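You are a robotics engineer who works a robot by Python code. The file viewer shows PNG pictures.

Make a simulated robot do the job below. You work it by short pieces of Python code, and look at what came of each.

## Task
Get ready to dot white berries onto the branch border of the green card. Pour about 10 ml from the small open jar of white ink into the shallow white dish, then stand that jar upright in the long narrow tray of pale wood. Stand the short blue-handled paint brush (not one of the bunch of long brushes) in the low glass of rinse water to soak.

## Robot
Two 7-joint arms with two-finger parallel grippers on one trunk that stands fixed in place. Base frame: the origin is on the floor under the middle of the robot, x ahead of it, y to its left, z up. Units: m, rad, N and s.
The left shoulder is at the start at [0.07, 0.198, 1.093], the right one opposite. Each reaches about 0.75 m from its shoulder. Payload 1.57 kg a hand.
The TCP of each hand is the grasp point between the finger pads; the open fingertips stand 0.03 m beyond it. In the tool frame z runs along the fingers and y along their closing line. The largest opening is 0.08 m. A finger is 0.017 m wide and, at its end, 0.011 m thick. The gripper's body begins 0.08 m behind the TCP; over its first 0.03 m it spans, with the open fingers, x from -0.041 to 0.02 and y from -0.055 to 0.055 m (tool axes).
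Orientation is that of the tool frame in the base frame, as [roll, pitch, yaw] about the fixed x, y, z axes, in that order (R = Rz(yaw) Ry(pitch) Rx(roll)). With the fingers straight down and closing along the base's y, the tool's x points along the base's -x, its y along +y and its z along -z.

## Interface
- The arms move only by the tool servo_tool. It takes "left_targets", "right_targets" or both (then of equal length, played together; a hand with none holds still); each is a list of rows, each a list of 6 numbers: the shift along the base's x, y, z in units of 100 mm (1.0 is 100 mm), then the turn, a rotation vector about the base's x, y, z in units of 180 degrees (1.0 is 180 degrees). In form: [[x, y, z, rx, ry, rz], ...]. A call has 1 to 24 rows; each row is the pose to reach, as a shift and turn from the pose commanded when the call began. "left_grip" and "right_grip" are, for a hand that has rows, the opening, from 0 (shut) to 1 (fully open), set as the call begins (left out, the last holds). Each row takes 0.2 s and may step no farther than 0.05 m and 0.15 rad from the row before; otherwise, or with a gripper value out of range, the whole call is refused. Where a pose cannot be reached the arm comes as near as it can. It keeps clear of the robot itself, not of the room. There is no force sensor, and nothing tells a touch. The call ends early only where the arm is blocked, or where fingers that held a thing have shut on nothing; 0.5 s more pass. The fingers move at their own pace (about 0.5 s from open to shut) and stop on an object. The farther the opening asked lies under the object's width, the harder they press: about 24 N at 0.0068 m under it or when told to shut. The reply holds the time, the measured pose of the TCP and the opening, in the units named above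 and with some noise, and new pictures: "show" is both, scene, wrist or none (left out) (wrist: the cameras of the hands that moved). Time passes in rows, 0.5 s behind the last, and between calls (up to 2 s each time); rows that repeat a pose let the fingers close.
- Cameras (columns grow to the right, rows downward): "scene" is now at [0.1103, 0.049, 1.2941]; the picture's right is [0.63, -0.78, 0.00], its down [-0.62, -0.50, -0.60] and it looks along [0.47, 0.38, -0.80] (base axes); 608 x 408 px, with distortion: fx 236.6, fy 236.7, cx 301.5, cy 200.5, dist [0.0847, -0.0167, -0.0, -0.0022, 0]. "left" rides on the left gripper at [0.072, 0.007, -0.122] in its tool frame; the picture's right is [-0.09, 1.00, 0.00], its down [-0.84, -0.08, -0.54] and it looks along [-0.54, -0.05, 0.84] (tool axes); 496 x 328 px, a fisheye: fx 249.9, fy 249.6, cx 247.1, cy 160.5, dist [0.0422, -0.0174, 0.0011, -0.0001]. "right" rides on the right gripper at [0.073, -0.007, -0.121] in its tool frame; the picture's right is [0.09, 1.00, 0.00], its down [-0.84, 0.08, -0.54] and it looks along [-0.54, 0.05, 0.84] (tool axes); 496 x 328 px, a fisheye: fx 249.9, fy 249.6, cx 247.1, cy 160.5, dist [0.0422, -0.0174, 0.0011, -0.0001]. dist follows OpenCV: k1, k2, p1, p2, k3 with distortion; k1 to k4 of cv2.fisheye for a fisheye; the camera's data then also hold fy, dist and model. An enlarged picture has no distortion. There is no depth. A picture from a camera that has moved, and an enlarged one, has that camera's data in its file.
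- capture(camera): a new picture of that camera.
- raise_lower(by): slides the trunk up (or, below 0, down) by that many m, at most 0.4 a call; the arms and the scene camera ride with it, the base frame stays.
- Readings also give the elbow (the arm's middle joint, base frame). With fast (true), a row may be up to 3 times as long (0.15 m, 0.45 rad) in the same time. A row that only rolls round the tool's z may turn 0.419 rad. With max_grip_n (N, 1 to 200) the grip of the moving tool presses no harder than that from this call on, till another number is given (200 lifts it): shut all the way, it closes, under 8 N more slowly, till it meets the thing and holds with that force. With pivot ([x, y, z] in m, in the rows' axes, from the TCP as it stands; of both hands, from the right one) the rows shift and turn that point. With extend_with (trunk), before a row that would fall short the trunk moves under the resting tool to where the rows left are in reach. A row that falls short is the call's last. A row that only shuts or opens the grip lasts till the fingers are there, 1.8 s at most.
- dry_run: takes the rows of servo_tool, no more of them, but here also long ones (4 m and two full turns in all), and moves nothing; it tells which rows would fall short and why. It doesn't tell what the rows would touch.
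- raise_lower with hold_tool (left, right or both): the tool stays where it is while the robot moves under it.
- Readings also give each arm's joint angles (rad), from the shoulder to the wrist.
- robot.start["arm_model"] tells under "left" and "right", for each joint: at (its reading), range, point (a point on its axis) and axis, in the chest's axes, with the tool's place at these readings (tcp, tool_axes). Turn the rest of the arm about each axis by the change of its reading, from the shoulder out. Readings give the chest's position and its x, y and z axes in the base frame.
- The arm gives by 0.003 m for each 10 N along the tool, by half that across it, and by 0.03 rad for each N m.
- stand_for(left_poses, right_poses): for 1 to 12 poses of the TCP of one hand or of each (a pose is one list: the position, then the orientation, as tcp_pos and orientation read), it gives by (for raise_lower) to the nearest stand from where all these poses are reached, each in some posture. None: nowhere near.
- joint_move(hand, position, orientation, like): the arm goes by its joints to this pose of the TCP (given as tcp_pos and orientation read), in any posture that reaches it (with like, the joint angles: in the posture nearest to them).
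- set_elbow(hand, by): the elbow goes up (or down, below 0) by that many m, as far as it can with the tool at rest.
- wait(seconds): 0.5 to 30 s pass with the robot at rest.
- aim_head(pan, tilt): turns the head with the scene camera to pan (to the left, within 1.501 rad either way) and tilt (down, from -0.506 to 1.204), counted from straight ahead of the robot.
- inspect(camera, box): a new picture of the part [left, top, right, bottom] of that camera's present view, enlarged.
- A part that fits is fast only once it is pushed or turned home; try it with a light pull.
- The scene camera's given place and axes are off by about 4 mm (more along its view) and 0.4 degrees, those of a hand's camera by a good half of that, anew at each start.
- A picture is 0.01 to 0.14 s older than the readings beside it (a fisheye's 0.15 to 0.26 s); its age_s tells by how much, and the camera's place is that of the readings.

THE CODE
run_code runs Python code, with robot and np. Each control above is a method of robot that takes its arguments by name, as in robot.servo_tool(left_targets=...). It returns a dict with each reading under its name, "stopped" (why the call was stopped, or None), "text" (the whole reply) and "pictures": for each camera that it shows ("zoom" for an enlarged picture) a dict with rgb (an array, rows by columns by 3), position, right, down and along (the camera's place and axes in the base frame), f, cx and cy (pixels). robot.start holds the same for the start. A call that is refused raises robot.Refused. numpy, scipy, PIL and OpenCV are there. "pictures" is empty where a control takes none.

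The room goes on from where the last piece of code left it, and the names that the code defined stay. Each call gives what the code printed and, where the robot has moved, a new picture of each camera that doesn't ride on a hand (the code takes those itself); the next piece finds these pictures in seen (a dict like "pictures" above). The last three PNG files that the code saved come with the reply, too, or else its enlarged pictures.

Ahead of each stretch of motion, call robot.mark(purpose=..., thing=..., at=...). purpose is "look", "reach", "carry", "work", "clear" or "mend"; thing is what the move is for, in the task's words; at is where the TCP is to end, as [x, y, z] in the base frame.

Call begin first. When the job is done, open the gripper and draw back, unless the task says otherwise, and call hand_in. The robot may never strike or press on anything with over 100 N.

Request:
begin()

```text
The code runs in /workdir/runs/start0.
t: 0.0
left_tcp_pos: [0.2698, 0.4124, 1.1128]
left_orientation: [3.139, -0.001, -3.14]
left_grip_width: 0.08
left_joint angles: [0.784, 2.136, -0.183, 2.016, 2.264, -1.944, 0.3]
left_elbow: [-0.0034, 0.4113, 1.2059]
right_tcp_pos: [0.3294, 0.0362, 1.106]
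right_orientation: [-3.139, 0.0, -3.141]
right_grip_width: 0.08
right_joint angles: [2.215, 0.298, -1.381, 1.796, 2.269, -1.761, 1.627]
right_elbow: [0.2653, -0.2445, 1.2455]
trunk travel left (down, up): [-0.666, 0.274]
chest position: [0.0013, 0.0012, 1.0923]
chest axes: [[1.0, 0.0004, -0.0015], [-0.0004, 1.0, -0.0013], [0.0015, 0.0013, 1.0]]
head pan, tilt: [0.681, 0.922]
at 0 s; pictures: scene
```

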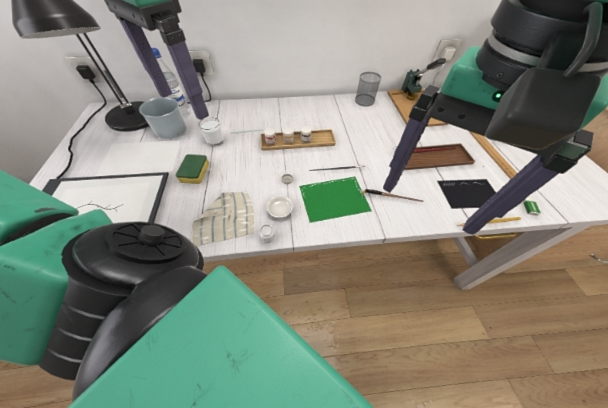

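```python
print(robot.start.keys())
print(robot.start['text'])
print(robot.start['arm_model'])
from PIL import Image
import cv2
r=robot.capture(camera='scene')
print({k:v for k,v in r['pictures']['scene'].items() if k!='rgb'})
Image.fromarray(r['pictures']['scene']['rgb']).resize((1824,1224),Image.LANCZOS).save('scene.png')
for c in ['left','right']:
    r=robot.capture(camera=c)
    print({k:v for k,v in r['pictures'][c].items() if k!='rgb'})
    Image.fromarray(r['pictures'][c]['rgb']).resize((1488,984),Image.LANCZOS).save(c+'.png')
```

```text
dict_keys(['stopped', 'text', 't', 'left_tcp_pos', 'left_orientation', 'left_grip_width', 'left_joint angles', 'left_elbow', 'right_tcp_pos', 'right_orientation', 'right_grip_width', 'right_joint angles', 'right_elbow', 'trunk travel left (down, up)', 'chest position', 'chest axes', 'head pan, tilt', 'pictures', 'arm_model'])
t: 0.0
left_tcp_pos: [0.2698, 0.4124, 1.1128]
left_orientation: [3.139, -0.001, -3.14]
left_grip_width: 0.08
left_joint angles: [0.784, 2.136, -0.183, 2.016, 2.264, -1.944, 0.3]
left_elbow: [-0.0034, 0.4113, 1.2059]
right_tcp_pos: [0.3294, 0.0362, 1.106]
right_orientation: [-3.139, 0.0, -3.141]
right_grip_width: 0.08
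right_joint angles: [2.215, 0.298, -1.381, 1.796, 2.269, -1.761, 1.627]
right_elbow: [0.2653, -0.2445, 1.2455]
trunk travel left (down, up): [-0.666, 0.274]
chest position: [0.0013, 0.0012, 1.0923]
chest axes: [[1.0, 0.0004, -0.0015], [-0.0004, 1.0, -0.0013], [0.0015, 0.0013, 1.0]]
head pan, tilt: [0.681, 0.922]
{'left': {'at': [0.78418, 2.13698, -0.18291, 2.01586, 2.26299, -1.9443, 0.30037], 'range': [[-1.15192, 2.96706], [-0.40143, 2.56563], [-2.56563, 2.56563], [0.03491, 2.51327], [-2.86234, 2.86234], [-2.00713, 2.00713], [-3.00197, 3.00197]], 'point': [[0.0684, 0.1321, 0.0006], [0.0684, 0.1969, 0.0007], [0.0399, 0.2601, 0.0292], [-0.0041, 0.4103, 0.112], [0.0771, 0.4075, 0.162], [0.2664, 0.4089, 0.2332], [0.2665, 0.409, 0.1782]], 'axis': [[0.0, -1.0, -0.0013], [0.7069, -0.0009, 0.7073], [0.3794, -0.8434, -0.3804], [0.4584, 0.5285, -0.7145], [-0.8887, 0.2757, -0.3662], [-0.2952, -0.9554, -0.0028], [-0.0022, -0.0023, 1.0]], 'slides': [False, False, False, False, False, False, False], 'tcp': [0.2668, 0.4093, 0.0232], 'tool_axes': [[-1.0, -0.0006, -0.0022], [-0.0006, 1.0, 0.0023], [0.0022, 0.0023, -1.0]]}, 'right': {'at': [2.21517, 0.29932, -1.37986, 1.79507, 2.2698, -1.76156, 1.62665], 'range': [[-1.15192, 2.96706], [-0.40143, 2.56563], [-2.56563, 2.56563], [0.03491, 2.51327], [-2.86234, 2.86234], [-2.00713, 2.00713], [-3.00197, 3.00197]], 'point': [[0.0684, -0.135, 0.0002], [0.0684, -0.1998, 0.0001], [0.1255, -0.222, 0.0432], [0.2622, -0.2476, 0.1528], [0.2786, -0.1604, 0.1879], [0.3251, 0.0329, 0.225], [0.3252, 0.033, 0.17]], 'axis': [[0.0, -1.0, -0.0013], [0.6019, 0.0011, -0.7985], [0.763, -0.2956, 0.5748], [-0.6357, -0.1823, 0.7501], [-0.0557, 0.98, 0.191], [0.9984, 0.0563, 0.002], [0.0019, 0.0016, -1.0]], 'slides': [False, False, False, False, False, False, False],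 'tcp': [0.3255, 0.0332, 0.015], 'tool_axes': [[-1.0, -0.0005, -0.0019], [-0.0005, 1.0, 0.0016], [0.0019, 0.0016, -1.0]]}}
{'position': array([0.1103, 0.049 , 1.2941]), 'right': array([ 6.293e-01, -7.771e-01,  1.000e-04]), 'down': array([-0.6198, -0.502 , -0.6031]), 'along': array([ 0.4688,  0.3795, -0.7976]), 'f': 236.6, 'cx': 301.5, 'cy': 200.5, 'fy': 236.7, 'dist': array([ 0.0847, -0.0167, -0.    , -0.0022,  0.    ]), 'model': 'radial', 'age_s': 0.042}
{'position': array([0.1982, 0.4195, 1.2354]), 'right': array([ 9.220e-02,  9.957e-01, -5.000e-04]), 'down': array([ 0.8368, -0.0773,  0.542 ]), 'along': array([ 0.5397, -0.0504, -0.8404]), 'f': 249.9, 'cx': 247.1, 'cy': 160.5, 'fy': 249.6, 'dist': array([ 0.0422, -0.0174,  0.0011, -0.0001]), 'model': 'fisheye', 'age_s': 0.192}
{'position': array([0.257 , 0.0293, 1.2268]), 'right': array([-9.380e-02,  9.956e-01, -1.000e-04]), 'down': array([0.8367, 0.0789, 0.5418]), 'along': array([ 0.5395,  0.0508, -0.8405]), 'f': 249.9, 'cx': 247.1, 'cy': 160.5, 'fy': 249.6, 'dist': array([ 0.0422, -0.0174,  0.0011, -0.0001]), 'model': 'fisheye', 'age_s': 0.246}
at 0 s; pictures: scene.png, left.png, right.png
```

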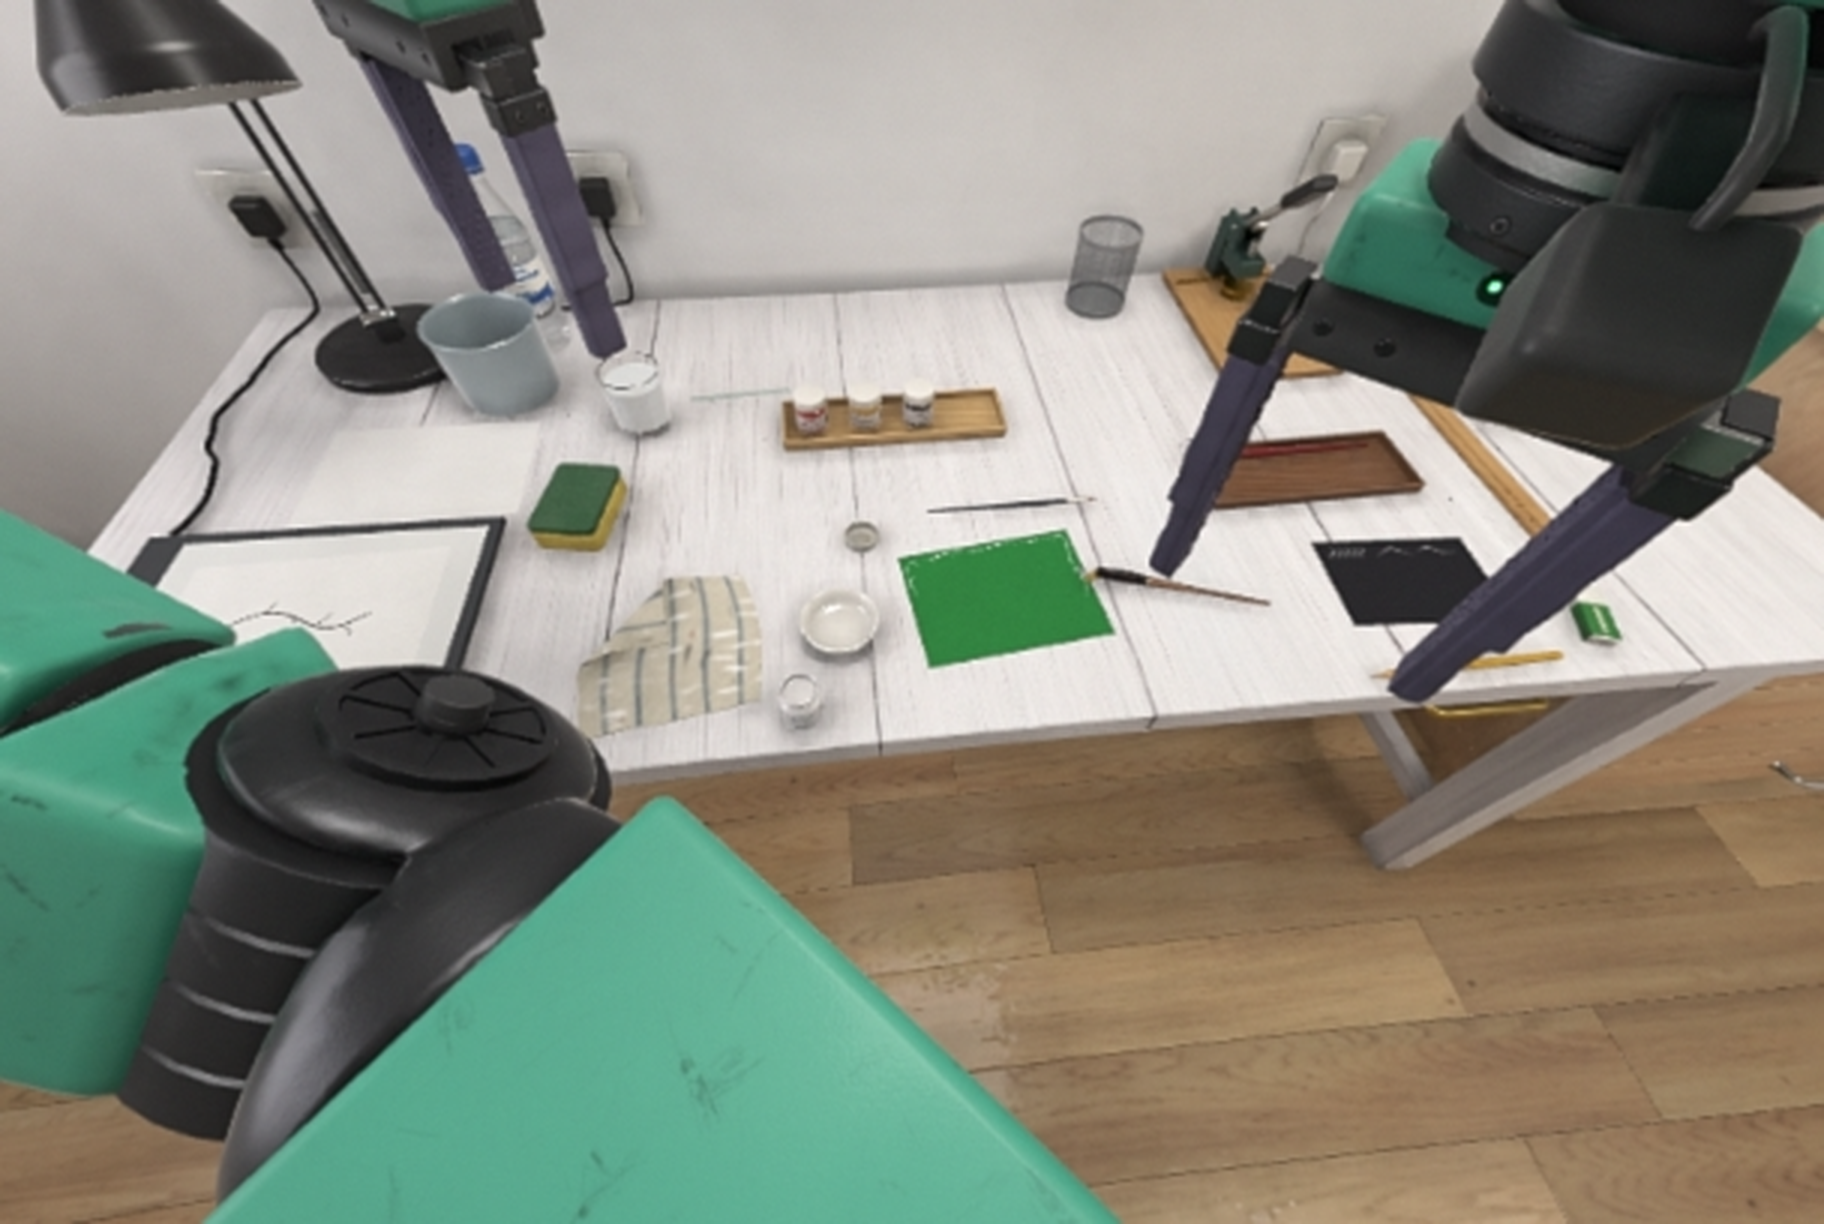

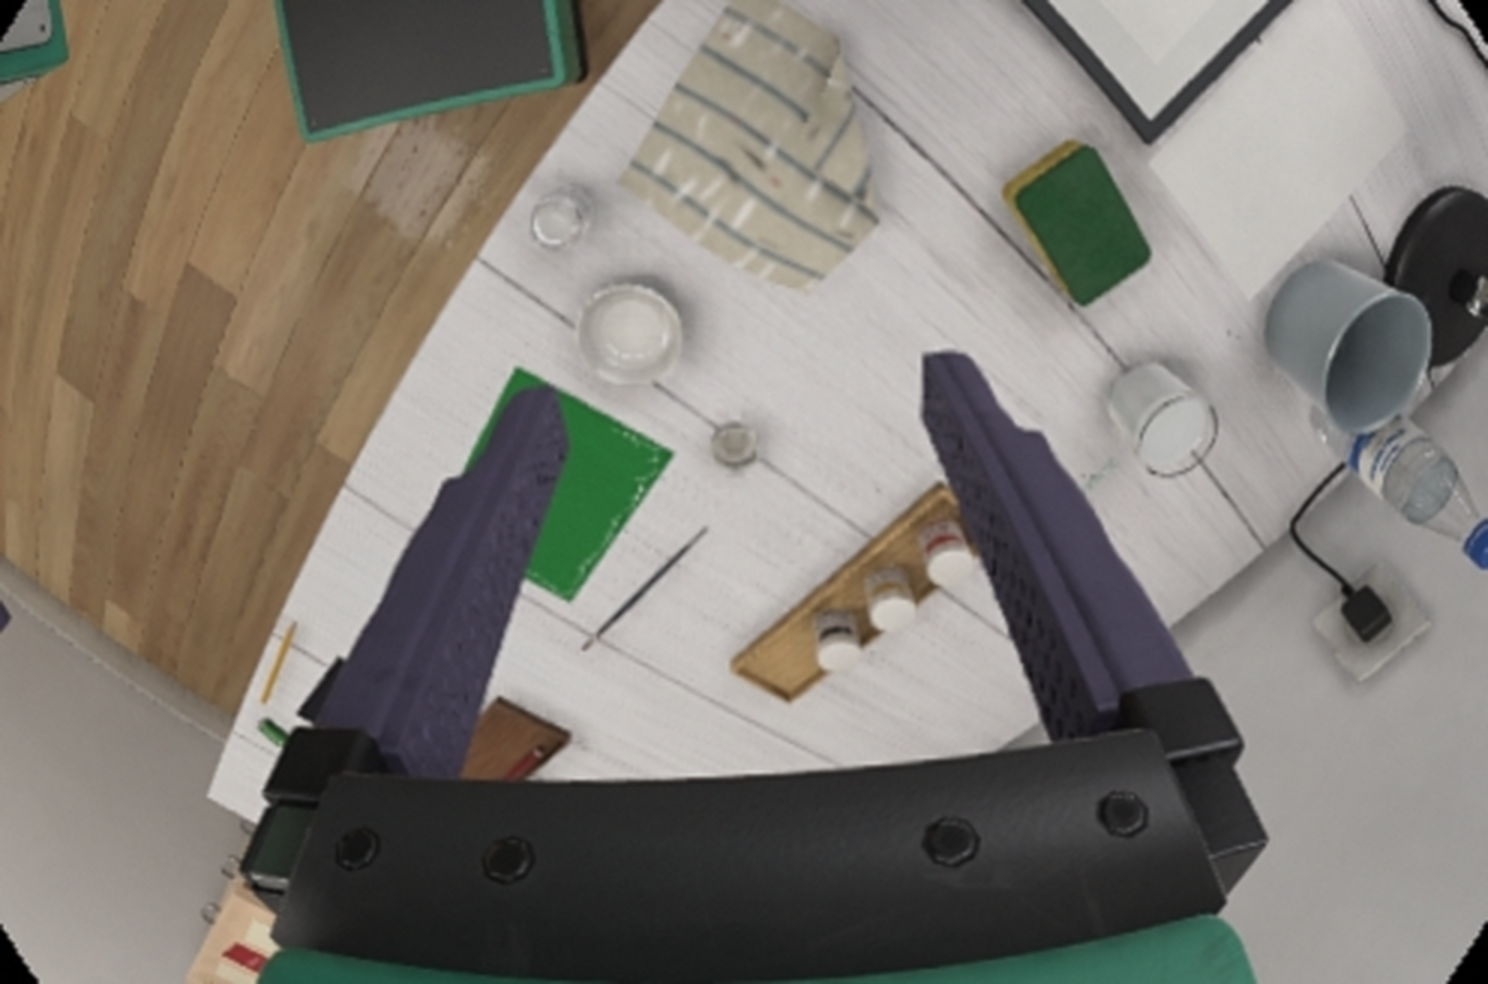

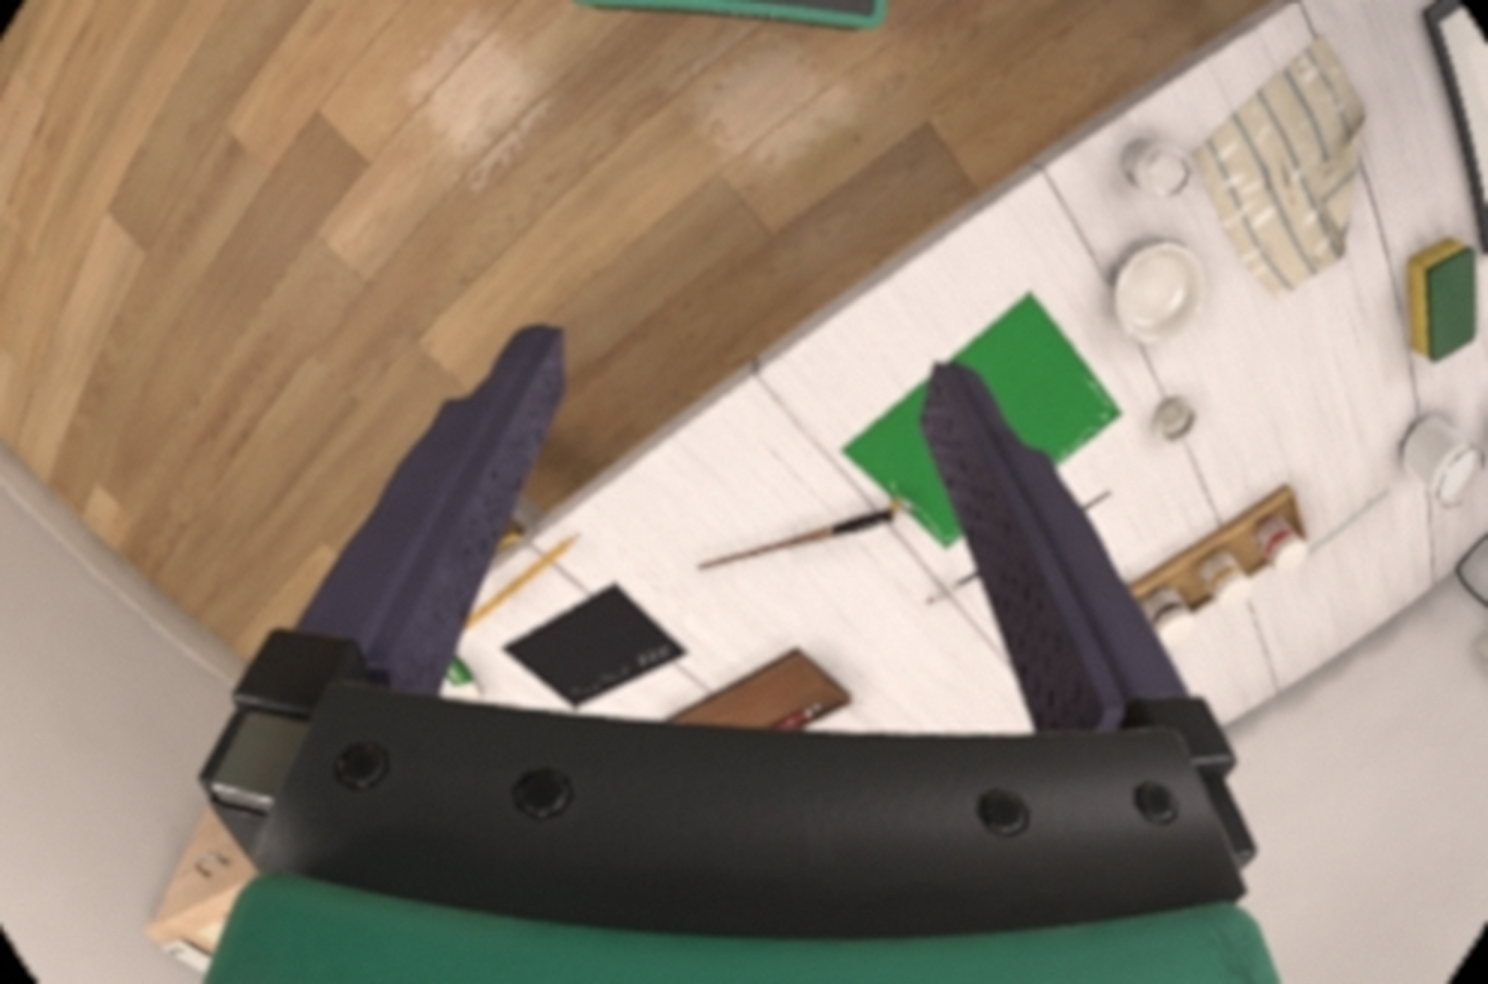

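```python
from scipy.spatial.transform import Rotation as Rot
from PIL import ImageDraw
P={}
for c in ['scene','left','right']:
    P[c]=robot.capture(camera=c)['pictures'][c]
def ray(p,u,v):
    K=np.array([[p['f'],0,p['cx']],[0,p.get('fy',p['f']),p['cy']],[0,0,1.]])
    pt=np.array([[[u,v]]],float)
    m=p.get('model')
    if m=='fisheye': xy=cv2.fisheye.undistortPoints(pt,K,np.array(p['dist']))[0,0]
    elif m=='radial': xy=cv2.undistortPoints(pt,K,np.array(p['dist']))[0,0]
    else: xy=np.array([(u-p['cx'])/p['f'],(v-p['cy'])/p.get('fy',p['f'])])
    d=xy[0]*np.array(p['right'])+xy[1]*np.array(p['down'])+np.array(p['along'])
    return np.array(p['position']),d/np.linalg.norm(d)
def proj(p,X):
    X=np.atleast_2d(X)-np.array(p['position'])
    c=np.stack([X@np.array(p['right']),X@np.array(p['down']),X@np.array(p['along'])],1)
    K=np.array([[p['f'],0,p['cx']],[0,p.get('fy',p['f']),p['cy']],[0,0,1.]])
    m=p.get('model')
    if m=='fisheye': return cv2.fisheye.projectPoints(c[None],np.zeros(3),np.zeros(3),K,np.array(p['dist']))[0][0]
    if m=='radial': return cv2.projectPoints(c,np.zeros(3),np.zeros(3),K,np.array(p['dist']))[0][:,0]
    return np.stack([c[:,0]/c[:,2]*K[0,0]+K[0,2],c[:,1]/c[:,2]*K[1,1]+K[1,2]],1)
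def onz(p,u,v,z):
    o,d=ray(p,u,v); return o+d*(z-o[2])/d[2]
def tri(*obs):
    A=np.zeros((3,3));b=np.zeros(3);rs=[]
    for p,u,v in obs:
        o,d=ray(p,u,v);M=np.eye(3)-np.outer(d,d);A+=M;b+=M@o;rs.append((o,M))
    X=np.linalg.solve(A,b)
    return X,[round(float(np.linalg.norm(M@(X-o))),4) for o,M in rs]
def zoom(cam,box,name=None):
    z=robot.inspect(camera=cam,box=[int(b) for b in box])['pictures']['zoom']
    if name: Image.fromarray(z['rgb']).save(name+'.png'); P[name]=z
    return z
z=zoom('scene',[235,165,335,255],'s_jar'); print(z['rgb'].shape,{k:v for k,v in z.items() if k!='rgb'})
z=zoom('left',[160,50,270,165],'l_jar'); print(z['rgb'].shape,{k:v for k,v in z.items() if k!='rgb'})
z=zoom('right',[330,35,440,155],'r_jar'); print(z['rgb'].shape,{k:v for k,v in z.items() if k!='rgb'})
```

```text
(410, 608, 3) {'position': array([0.1103, 0.049 , 1.2941]), 'right': array([ 6.293e-01, -7.771e-01,  1.000e-04]), 'down': array([-0.6198, -0.502 , -0.6031]), 'along': array([ 0.4688,  0.3795, -0.7976]), 'f': 1081.4, 'cx': 378.2, 'cy': 161.7, 'age_s': 0.042}
(496, 496, 3) {'position': array([0.1982, 0.4195, 1.2354]), 'right': array([ 9.220e-02,  9.957e-01, -5.000e-04]), 'down': array([ 0.8368, -0.0773,  0.542 ]), 'along': array([ 0.5397, -0.0504, -0.8404]), 'f': 975.8, 'cx': 388.2, 'cy': 477.5, 'age_s': 0.192}
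(496, 496, 3) {'position': array([0.257 , 0.0293, 1.2268]), 'right': array([-9.380e-02,  9.956e-01, -1.000e-04]), 'down': array([0.8367, 0.0789, 0.5418]), 'along': array([ 0.5395,  0.0508, -0.8405]), 'f': 695.0, 'cx': -238.6, 'cy': 494.7, 'age_s': 0.246}
at 0 s; pictures: s_jar.png, l_jar.png, r_jar.png
```

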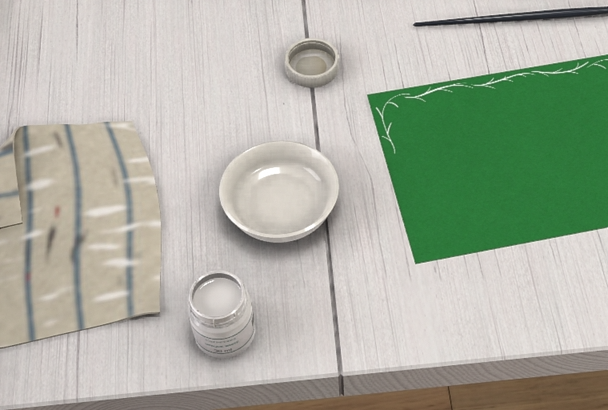

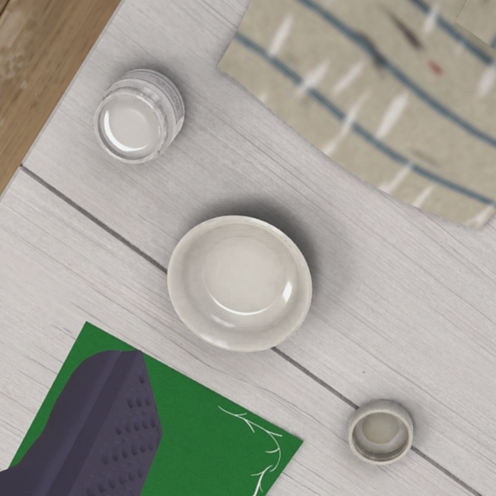

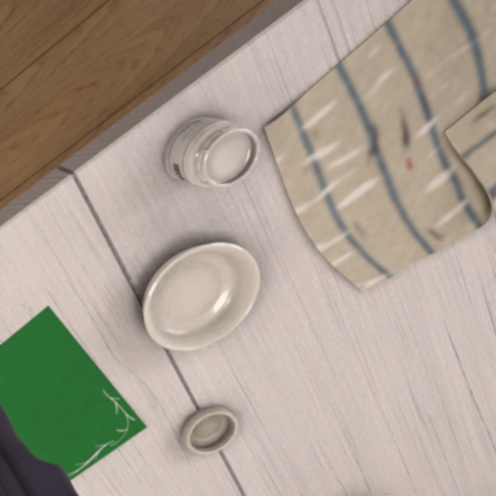

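```python
S,L,R_=P['s_jar'],P['l_jar'],P['r_jar']
print('card1',tri((S,367.5,95),(L,303,440),(R_,147,427)))
print('card2',tri((S,415.5,263.5),(L,86,321.5),(R_,48.5,306)))
print('edge',tri((S,341,374),(L,22,166),(R_,74,173)))
print('cloth',tri((S,160,314),(L,218,66),(R_,266,126)))
print('jar rim',tri((S,216.5,296),(L,129.5,128),(R_,231,157)))
print('dish rim',tri((S,279,189.5),(L,239.5,283),(R_,202,296.5)))
zoom('scene',[252,219,282,247],'s_jar2')
zoom('left',[171,57,203,89],'l_jar2')
zoom('right',[370,40,402,72],'r_jar2')
```

```text
card1 (array([0.471689  , 0.34549743, 0.75418808]), [0.0051, 0.0049, 0.001])
card2 (array([0.3884411 , 0.24112723, 0.754362  ]), [0.0048, 0.0052, 0.0011])
edge (array([0.30624196, 0.2302944 , 0.75325772]), [0.0036, 0.0051, 0.0015])
cloth (array([0.26971262, 0.33404902, 0.75564279]), [0.004, 0.0051, 0.0014])
jar rim (array([0.28523747, 0.29784942, 0.79376686]), [0.004, 0.0049, 0.001])
dish rim (array([0.3675788 , 0.32945389, 0.77409907]), [0.0041, 0.0049, 0.0007])
at 0 s; pictures: s_jar2.png, l_jar2.png, r_jar2.png
```

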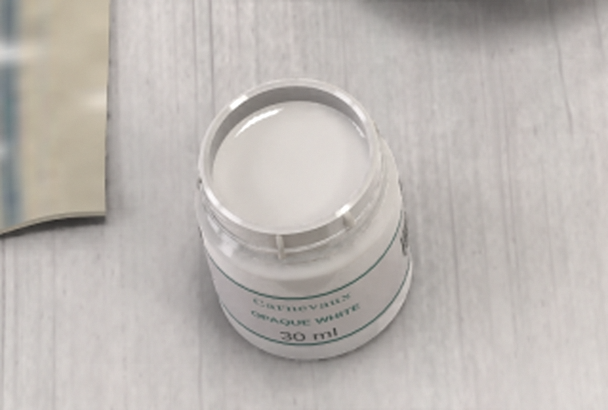

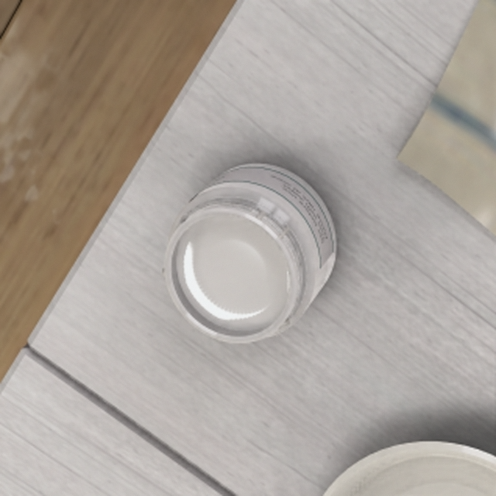

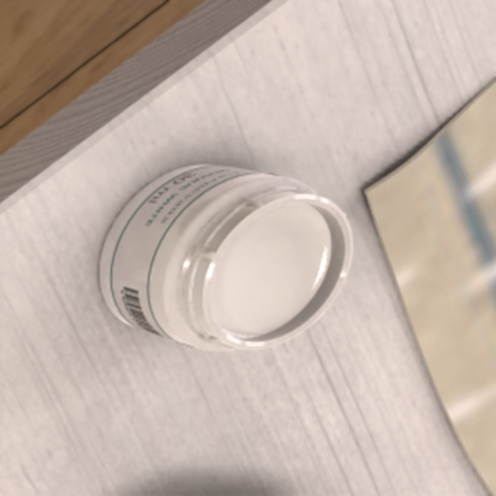

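```python
zoom('scene',[250,112,345,165],'s_tray')
zoom('scene',[300,145,375,190],'s_brush')
zoom('scene',[180,105,250,155],'s_glass')
```

```text
at 0 s; pictures: s_tray.png, s_brush.png, s_glass.png
```

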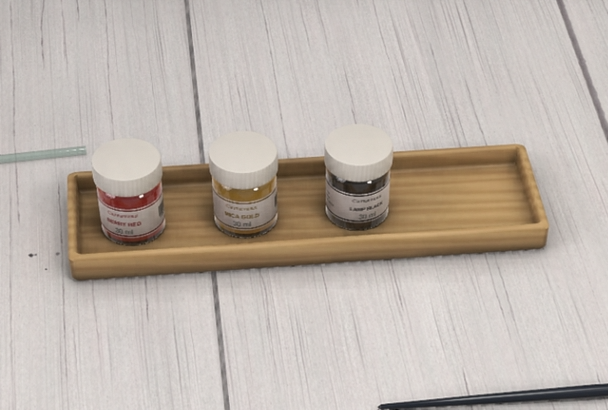

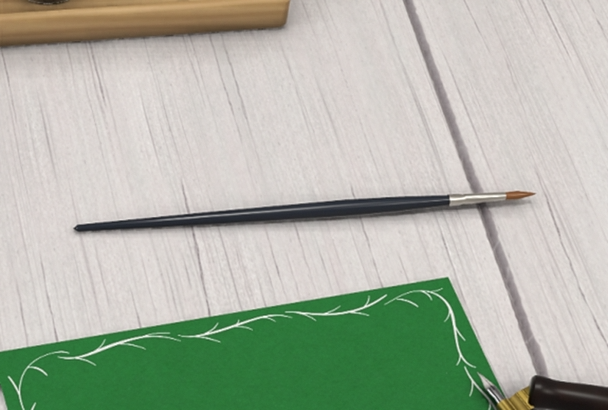

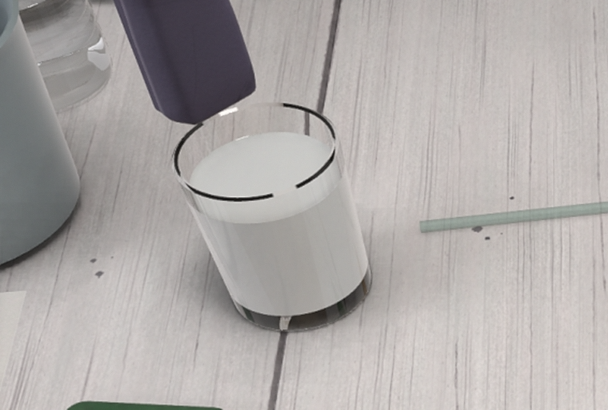

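```python
zoom('left',[235,150,335,245],'l_tray')
zoom('left',[185,165,245,225],'l_brush')
zoom('left',[355,110,420,170],'l_glass')
```

```text
at 0 s; pictures: l_tray.png, l_brush.png, l_glass.png
```

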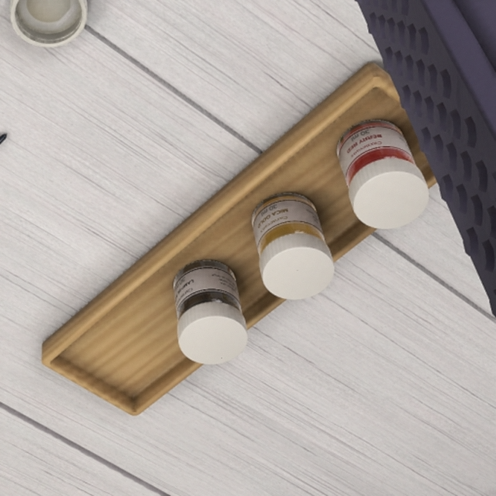

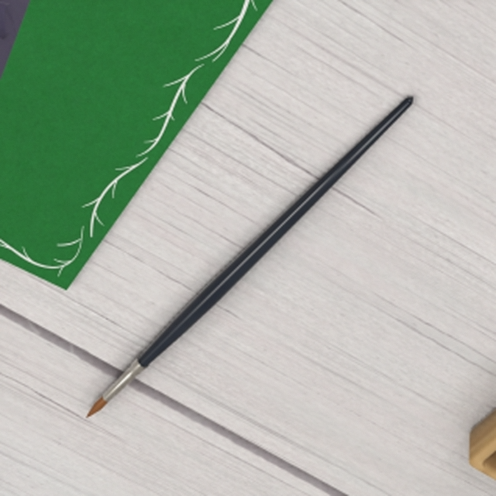

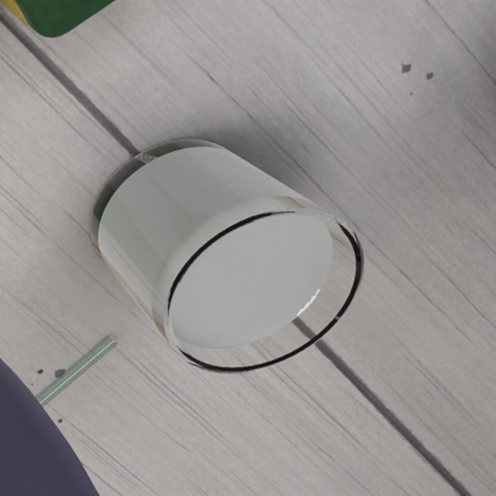

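```python
zoom('scene',[385,120,500,190],'s_dark')
zoom('scene',[0,0,230,190],'s_left')
zoom('right',[360,135,450,225],'r_tray')
```

```text
at 0 s; pictures: s_dark.png, s_left.png, r_tray.png
```

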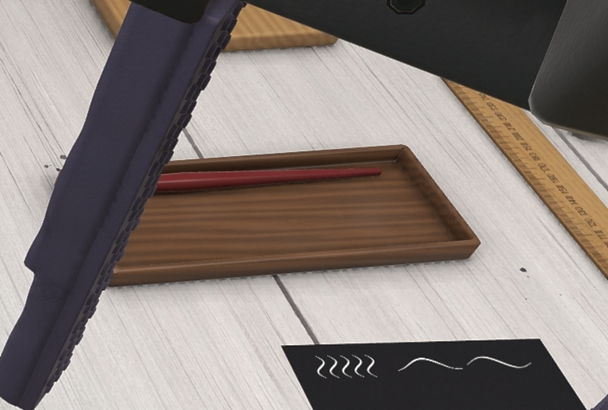

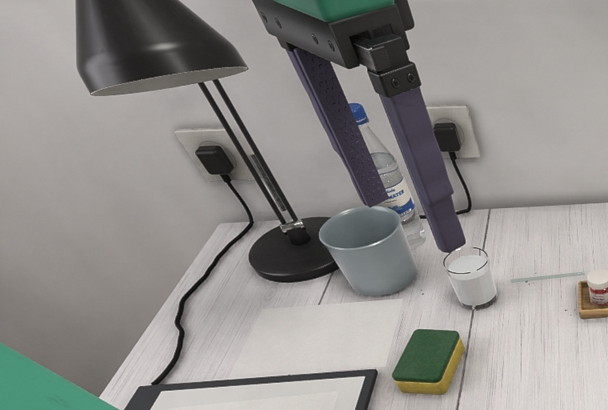

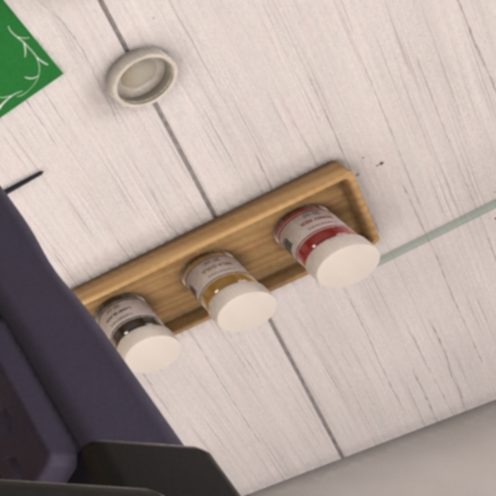

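```python
from scipy.optimize import least_squares
OBS={
'card1':[('s_jar',367.5,95),('l_jar',303,440),('r_jar',147,427),('r_tray',63,73)],
'card2':[('s_jar',415.5,263.5),('l_jar',86,321.5),('r_jar',48.5,306)],
'card3':[('s_brush',447,278),('l_brush',67,290)],
'cloth':[('s_jar2',105,213),('l_jar2',397,157),('r_jar2',366,191)],
'bend':[('s_brush',74,229),('l_brush',412,97),('r_tray',42,173)],
'btip':[('s_brush',536,194),('l_brush',87,417)],
'bfer':[('s_brush',449,201),('l_brush',141,362)],
'rod':[('s_glass',421,226),('l_glass',113,340)],
'sp1':[('s_glass',477,229),('l_glass',60,373)],
'sp2':[('s_glass',98,274),('l_glass',406,68)],
'sp3':[('s_tray',32,255),('r_tray',380,163)],
'cap1':[('s_tray',126,158),('l_tray',392,200),('r_tray',349,265)],
'cap2':[('s_tray',242,151),('l_tray',299,273),('r_tray',247,311)],
'cap3':[('s_tray',358,144),('l_tray',213,340),('r_tray',153,353)],
'trayA':[('s_tray',546,225),('l_tray',44,362)],
'trayB':[('s_tray',524,146),('l_tray',135,414)],
}
FLAT=['card1','card2','card3','sp1','sp2','sp3']
CAL={'s':np.zeros(6),'l':np.zeros(6),'r':np.zeros(6)}
def corr(p,c):
    Rm=np.stack([p['right'],p['down'],p['along']],1)
    U,_,Vt=np.linalg.svd(Rm);Rm=U@Vt
    q=dict(p); q['position']=np.array(p['position'])+Rm@c[:3]
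    R2=Rm@Rot.from_rotvec(c[3:]).as_matrix()
    q['right'],q['down'],q['along']=R2[:,0],R2[:,1],R2[:,2]
    return q
def C(n): return corr(P[n],CAL[n[0]])
PT={}
def bundle():
    names=list(OBS)
    x0=np.concatenate([np.zeros(18),[0.754]]+[tri(*[(P[n],u,v) for n,u,v in OBS[k]])[0] for k in names])
    def res(x):
        cal={'s':x[:6],'l':x[6:12],'r':x[12:18]}
        r=[x[:3]/[.003,.003,.005],x[3:6]/.005,x[6:9]/[.0017,.0017,.003],x[9:12]/.003,x[12:15]/[.0017,.0017,.003],x[15:18]/.003]
        for i,k in enumerate(names):
            X=x[19+3*i:22+3*i]
            for n,u,v in OBS[k]:
                s=np.hypot(1.0,P[n]['f']*0.0005)
                r.append((proj(corr(P[n],cal[n[0]]),X)[0]-[u,v])/s)
            if k in FLAT: r.append([(X[2]-x[18])/.0003])
        return np.concatenate(r)
    s=least_squares(res,x0,x_scale=0.001)
    x=s.x
    CAL.update({'s':x[:6],'l':x[6:12],'r':x[12:18]})
    cov=np.linalg.inv(s.jac.T@s.jac);sd=np.sqrt(np.diag(cov))
    print('cost',s.cost,len(s.fun),'table',x[18],sd[18])
    for i,k in enumerate(names):
        PT[k]=x[19+3*i:22+3*i];print(k,PT[k].round(4),sd[19+3*i:22+3*i].round(4))
    print({k:v.round(4) for k,v in CAL.items()})
    return x[18]
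np.set_printoptions(suppress=True,linewidth=150)
ZT=bundle()
```

```text
cost 12.27705319561898 104 table 0.7523886415315348 0.004078625521832248
card1 [0.4744 0.3456 0.7524] [0.0026 0.002  0.0041]
card2 [0.3907 0.2411 0.7524] [0.0022 0.0016 0.0041]
card3 [0.615  0.2331 0.7524] [0.0036 0.0018 0.0041]
cloth [0.2715 0.3343 0.7551] [0.0018 0.0018 0.0038]
bend [0.5456 0.3612 0.7519] [0.0031 0.0021 0.0041]
btip [0.6734 0.2281 0.7554] [0.0041 0.0018 0.0044]
bfer [0.648  0.2529 0.7558] [0.0039 0.0018 0.0043]
rod [0.5113 0.6948 0.7545] [0.0033 0.0045 0.0045]
sp1 [0.5271 0.6769 0.7524] [0.0032 0.0042 0.0041]
sp2 [0.4033 0.7804 0.7524] [0.0026 0.005  0.0041]
sp3 [0.518  0.5769 0.7524] [0.0031 0.0035 0.0041]
cap1 [0.5672 0.5476 0.8003] [0.0033 0.0032 0.0039]
cap2 [0.6109 0.5041 0.7999] [0.0036 0.0029 0.0039]
cap3 [0.6538 0.4598 0.8002] [0.0039 0.0027 0.0039]
trayA [0.699  0.3657 0.766 ] [0.0044 0.0023 0.0044]
trayB [0.7513 0.4153 0.7636] [0.0049 0.0026 0.0045]
{'s': array([-0.0002, -0.0046, -0.0048, -0.0014,  0.0085,  0.0023]), 'l': array([-0.0004, -0.0017,  0.0006,  0.0037,  0.0021,  0.002 ]), 'r': array([-0.0004,  0.0004,  0.0019, -0.0029,  0.0016, -0.0009])}
at 0 s; pictures: none, as the robot has not moved
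```

```python
def crop(name,box,k,out,polys=(),pic=None,contrast=None,pts=()):
    p=pic if pic is not None else C(name)
    a=p['rgb'][box[1]:box[3],box[0]:box[2]].astype(float)
    if contrast: a=np.clip((a-contrast[0])/(contrast[1]-contrast[0]),0,1)*255
    im=Image.fromarray(a.astype(np.uint8)).resize((a.shape[1]*k,a.shape[0]*k),Image.BICUBIC)
    d=ImageDraw.Draw(im)
    for X,col in polys:
        uv=(proj(p,X)-box[:2]+0.5)*k-0.5
        for q in uv: d.ellipse([q[0]-1,q[1]-1,q[0]+1,q[1]+1],fill=col)
    im.save(out+'.png'); return im
crop('s_jar2',(170,60,440,380),4,'a',contrast=(90,240))
crop('r_jar2',(80,140,380,370),4,'b',contrast=(90,240))
crop('l_jar2',(140,140,360,360),5,'c',contrast=(90,240))
```

```text
at 0 s; pictures: a.png, b.png, c.png
```

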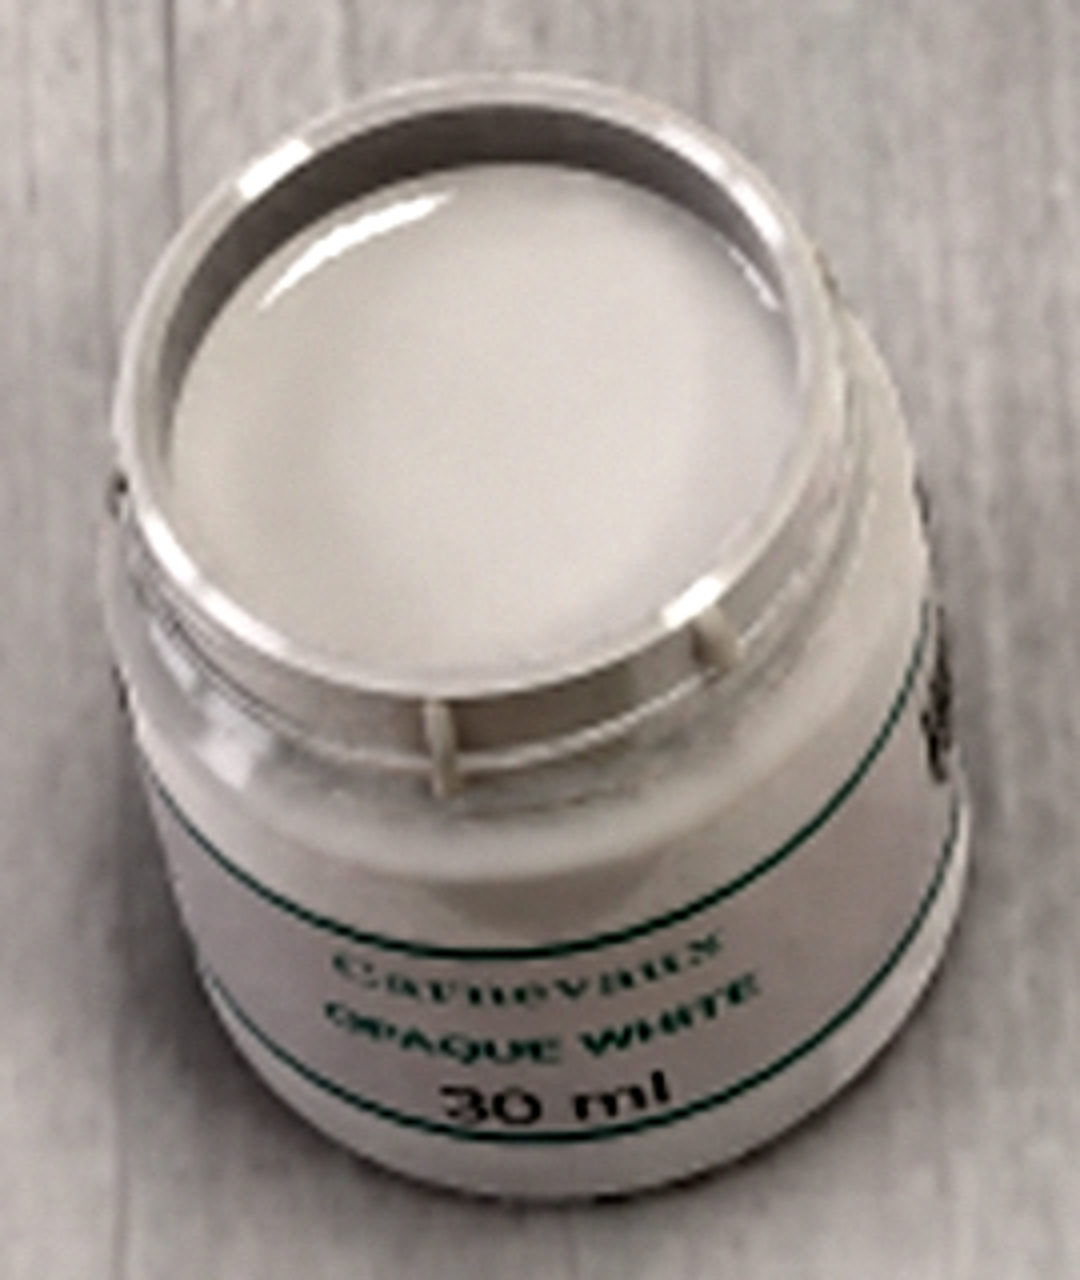

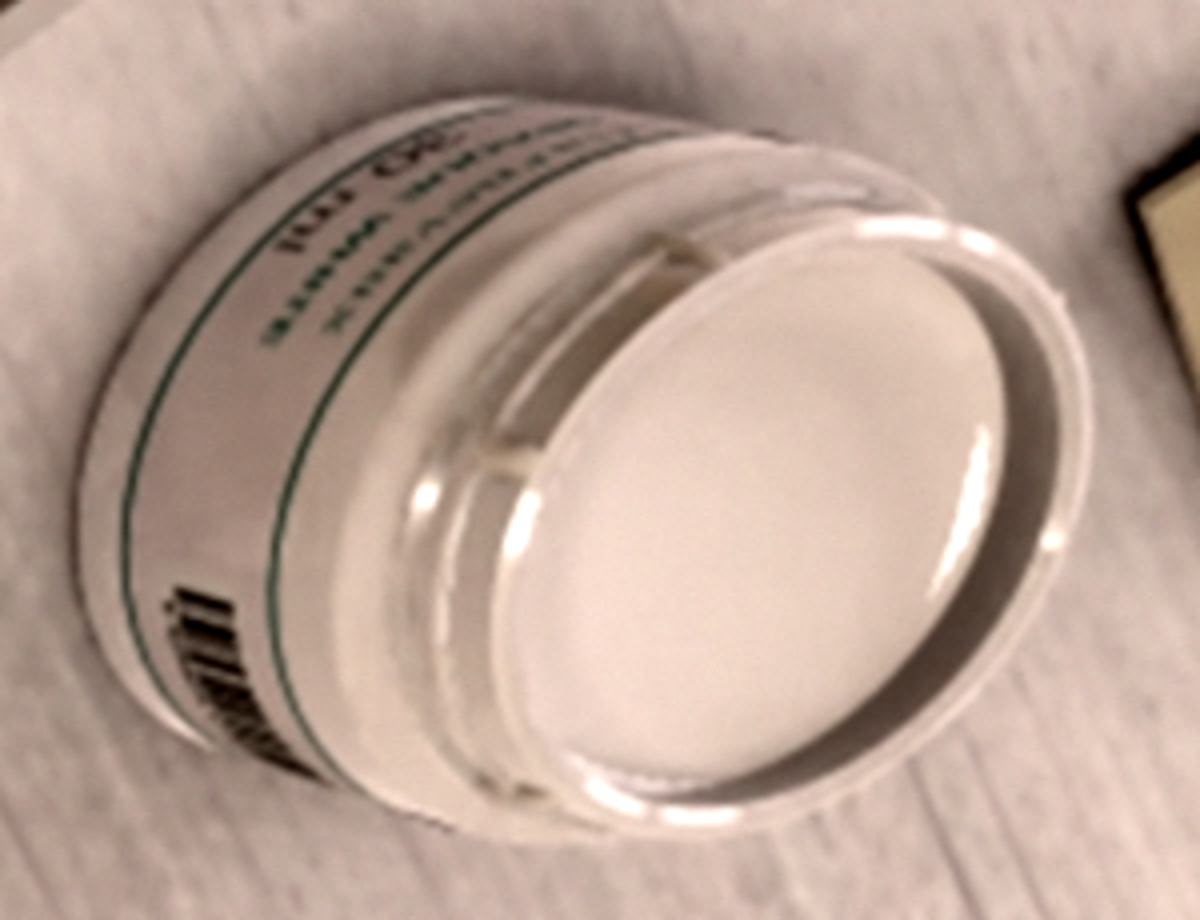

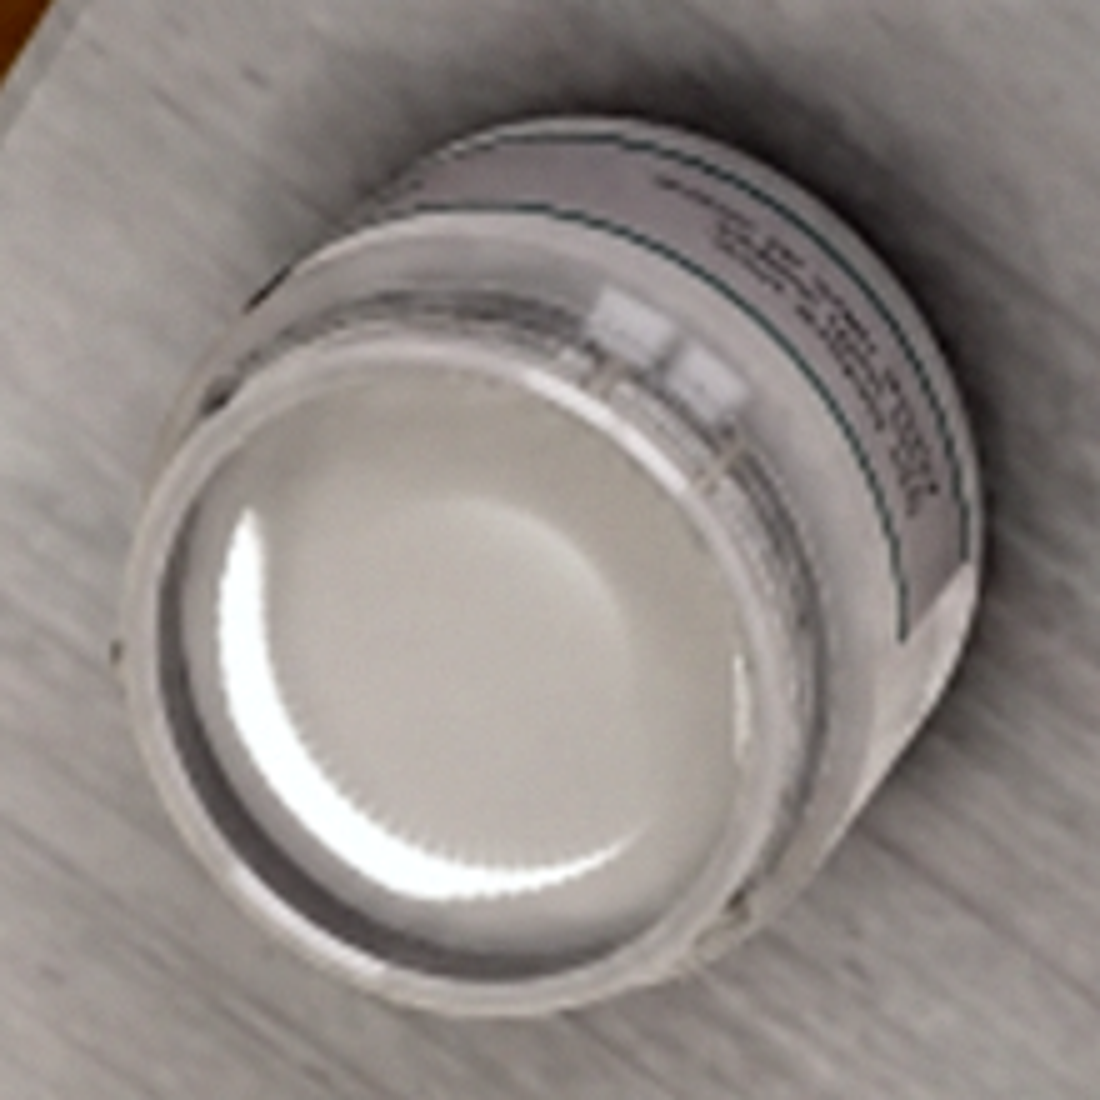

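```python
def uncrop(pts,box,k): return (np.array(pts,float)+0.5)/k-0.5+box[:2]
def circ(c,r,n=120,Rm=np.eye(3)):
    t=np.linspace(0,2*np.pi,n,endpoint=False)
    return np.array(c)+np.stack([r*np.cos(t),r*np.sin(t),0*t],1)@Rm.T
def fitcirc(obs,z0,fixz=False,fixc=None):
    rays=[ray(p,u,v) for p,pts in obs for u,v in pts]
    def pts(z): return np.array([o+d*(z-o[2])/d[2] for o,d in rays])
    X=pts(z0); x0=[*X.mean(0)[:2],z0,0.02]
    def res(x):
        r=np.linalg.norm(pts(x[2])[:,:2]-x[:2],axis=1)-x[3]
        if fixz: r=np.append(r,100*(x[2]-z0))
        if fixc is not None: r=np.append(r,100*(x[:2]-fixc))
        return r
    s=least_squares(res,x0,x_scale=0.001,gtol=1e-14)
    return s.x,np.sqrt(np.mean(s.fun**2))
bs,br,bl=(170,60),(80,140),(140,140)
outer=[(C('s_jar2'),uncrop([(510,72),(660,115),(790,230),(840,380),(790,540),(640,660),(450,700),(280,665),(150,560),(115,420),(170,250),(330,115)],bs,4)),
(C('r_jar2'),uncrop([(900,212),(1030,265),(1092,420),(1050,590),(920,745),(700,830),(550,770),(495,620),(545,450),(720,270)],br,4)),
(C('l_jar2'),uncrop([(430,335),(640,410),(770,580),(790,740),(700,930),(490,1018),(280,945),(150,770),(130,620),(220,420)],bl,5))]
inner=[(C('s_jar2'),uncrop([(510,103),(650,140),(765,250),(802,380),(750,530),(620,630),(450,665),(290,630),(175,530),(155,410),(210,255),(340,145)],bs,4)),
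(C('r_jar2'),uncrop([(900,245),(1010,290),(1058,430),(1020,570),(900,720),(700,797),(570,745),(528,620)],br,4)),
(C('l_jar2'),uncrop([(430,372),(620,440),(735,590),(755,730),(675,900),(490,982),(300,915),(180,760),(160,630),(245,450)],bl,5))]
jo=fitcirc(outer,0.79);ji=fitcirc(inner,0.79);print(jo,ji)
jc=(jo[0][:2]+ji[0][:2])/2
g1=[(C('s_jar2'),uncrop([(150,770),(250,880),(370,935),(490,953),(650,920),(800,815),(900,690),(930,610)],bs,4)),
(C('r_jar2'),uncrop([(690,135),(560,175),(420,270),(320,410),(272,580),(300,720),(345,790)],br,4)),
(C('l_jar2'),uncrop([(400,215),(500,205),(650,247),(800,370),(880,510),(903,635)],bl,5))]
g2=[(C('s_jar2'),uncrop([(210,975),(300,1070),(420,1125),(550,1140),(700,1105),(850,1005),(940,875)],bs,4)),
(C('r_jar2'),uncrop([(450,120),(320,195),(200,320),(140,450),(125,550),(150,690)],br,4)),
(C('l_jar2'),uncrop([(470,155),(590,135),(730,180),(860,290),(945,440),(968,550)],bl,5))]
print('label',fitcirc(g1,0.775),fitcirc(g2,0.76))
bot=[(C('s_jar2'),uncrop([(250,1050),(380,1160),(560,1200),(750,1150),(900,1010),(965,860)],bs,4)),
(C('r_jar2'),uncrop([(440,102),(280,178),(150,310),(78,500),(110,660),(200,745)],br,4)),
(C('l_jar2'),uncrop([(480,135),(600,117),(760,160),(900,290),(980,480),(970,610)],bl,5))]
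print('bottom',fitcirc(bot,0.755))
neck=[(C('s_jar2'),uncrop([(175,420),(220,300),(340,200),(520,163),(660,195),(750,255)],bs,4)),
(C('r_jar2'),uncrop([(930,270),(990,350),(1005,450),(970,570),(880,690),(750,775)],br,4)),
(C('l_jar2'),uncrop([(185,620),(200,760),(300,890),(480,958),(620,920)],bl,5))]
print('neck low',fitcirc(neck,0.79,fixc=jc))
gl=[(C('s_glass'),[(172,165),(185,128),(225,106),(285,101),(325,116),(338,145),(325,175),(285,197),(235,202),(190,189)]),
(C('l_glass'),[(164,315),(185,258),(230,221),(290,207),(340,219),(364,260),(350,305),(300,353),(240,373),(185,360)])]
GL=fitcirc(gl,0.82);print('glass rim',GL)
glb=[(C('s_glass'),[(240,315),(265,329),(300,331),(340,319),(365,298),(372,275)]),(C('l_glass'),[(89,228),(100,190),(135,156),(185,139),(225,146)])]
print('glass bottom',fitcirc(glb,0.755))
glw=[(C('s_glass'),[(236,301),(255,313),(290,316),(330,305),(360,283),(368,265)]),(C('l_glass'),[(98,240),(108,200),(140,167),(190,148),(220,148)])]
print('glass water bottom',fitcirc(glw,0.76))
zoom('scene',[261,192,299,223],'s_dish')
zoom('left',[188,89,232,133],'l_dish')
zoom('right',[364,75,408,119],'r_dish')
```

```text
(array([0.2871137 , 0.29831515, 0.79313858, 0.01502536]), np.float64(0.00033683889850762237)) (array([0.28708855, 0.29823205, 0.79316807, 0.01343291]), np.float64(0.0003360367899376884))
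label (array([0.28722097, 0.29807849, 0.77634953, 0.01750038]), np.float64(0.0002086613084499445)) (array([0.28724697, 0.29811224, 0.75935395, 0.01751777]), np.float64(0.0001358332286126889))
bottom (array([0.28709992, 0.29817427, 0.7530039 , 0.01711491]), np.float64(0.00017199881851085792))
neck low (array([0.28710127, 0.2982733 , 0.78872914, 0.01352639]), np.float64(0.0003723151595008498))
glass rim (array([0.45216591, 0.70322128, 0.82235101, 0.03344407]), np.float64(0.001041706110857009))
glass bottom (array([0.45330995, 0.70530768, 0.75223595, 0.02928759]), np.float64(0.00020085464736063595))
glass water bottom (array([0.45293032, 0.70460402, 0.76123521, 0.02939514]), np.float64(0.0002935714028110607))
at 0 s; pictures: s_dish.png, l_dish.png, r_dish.png
```

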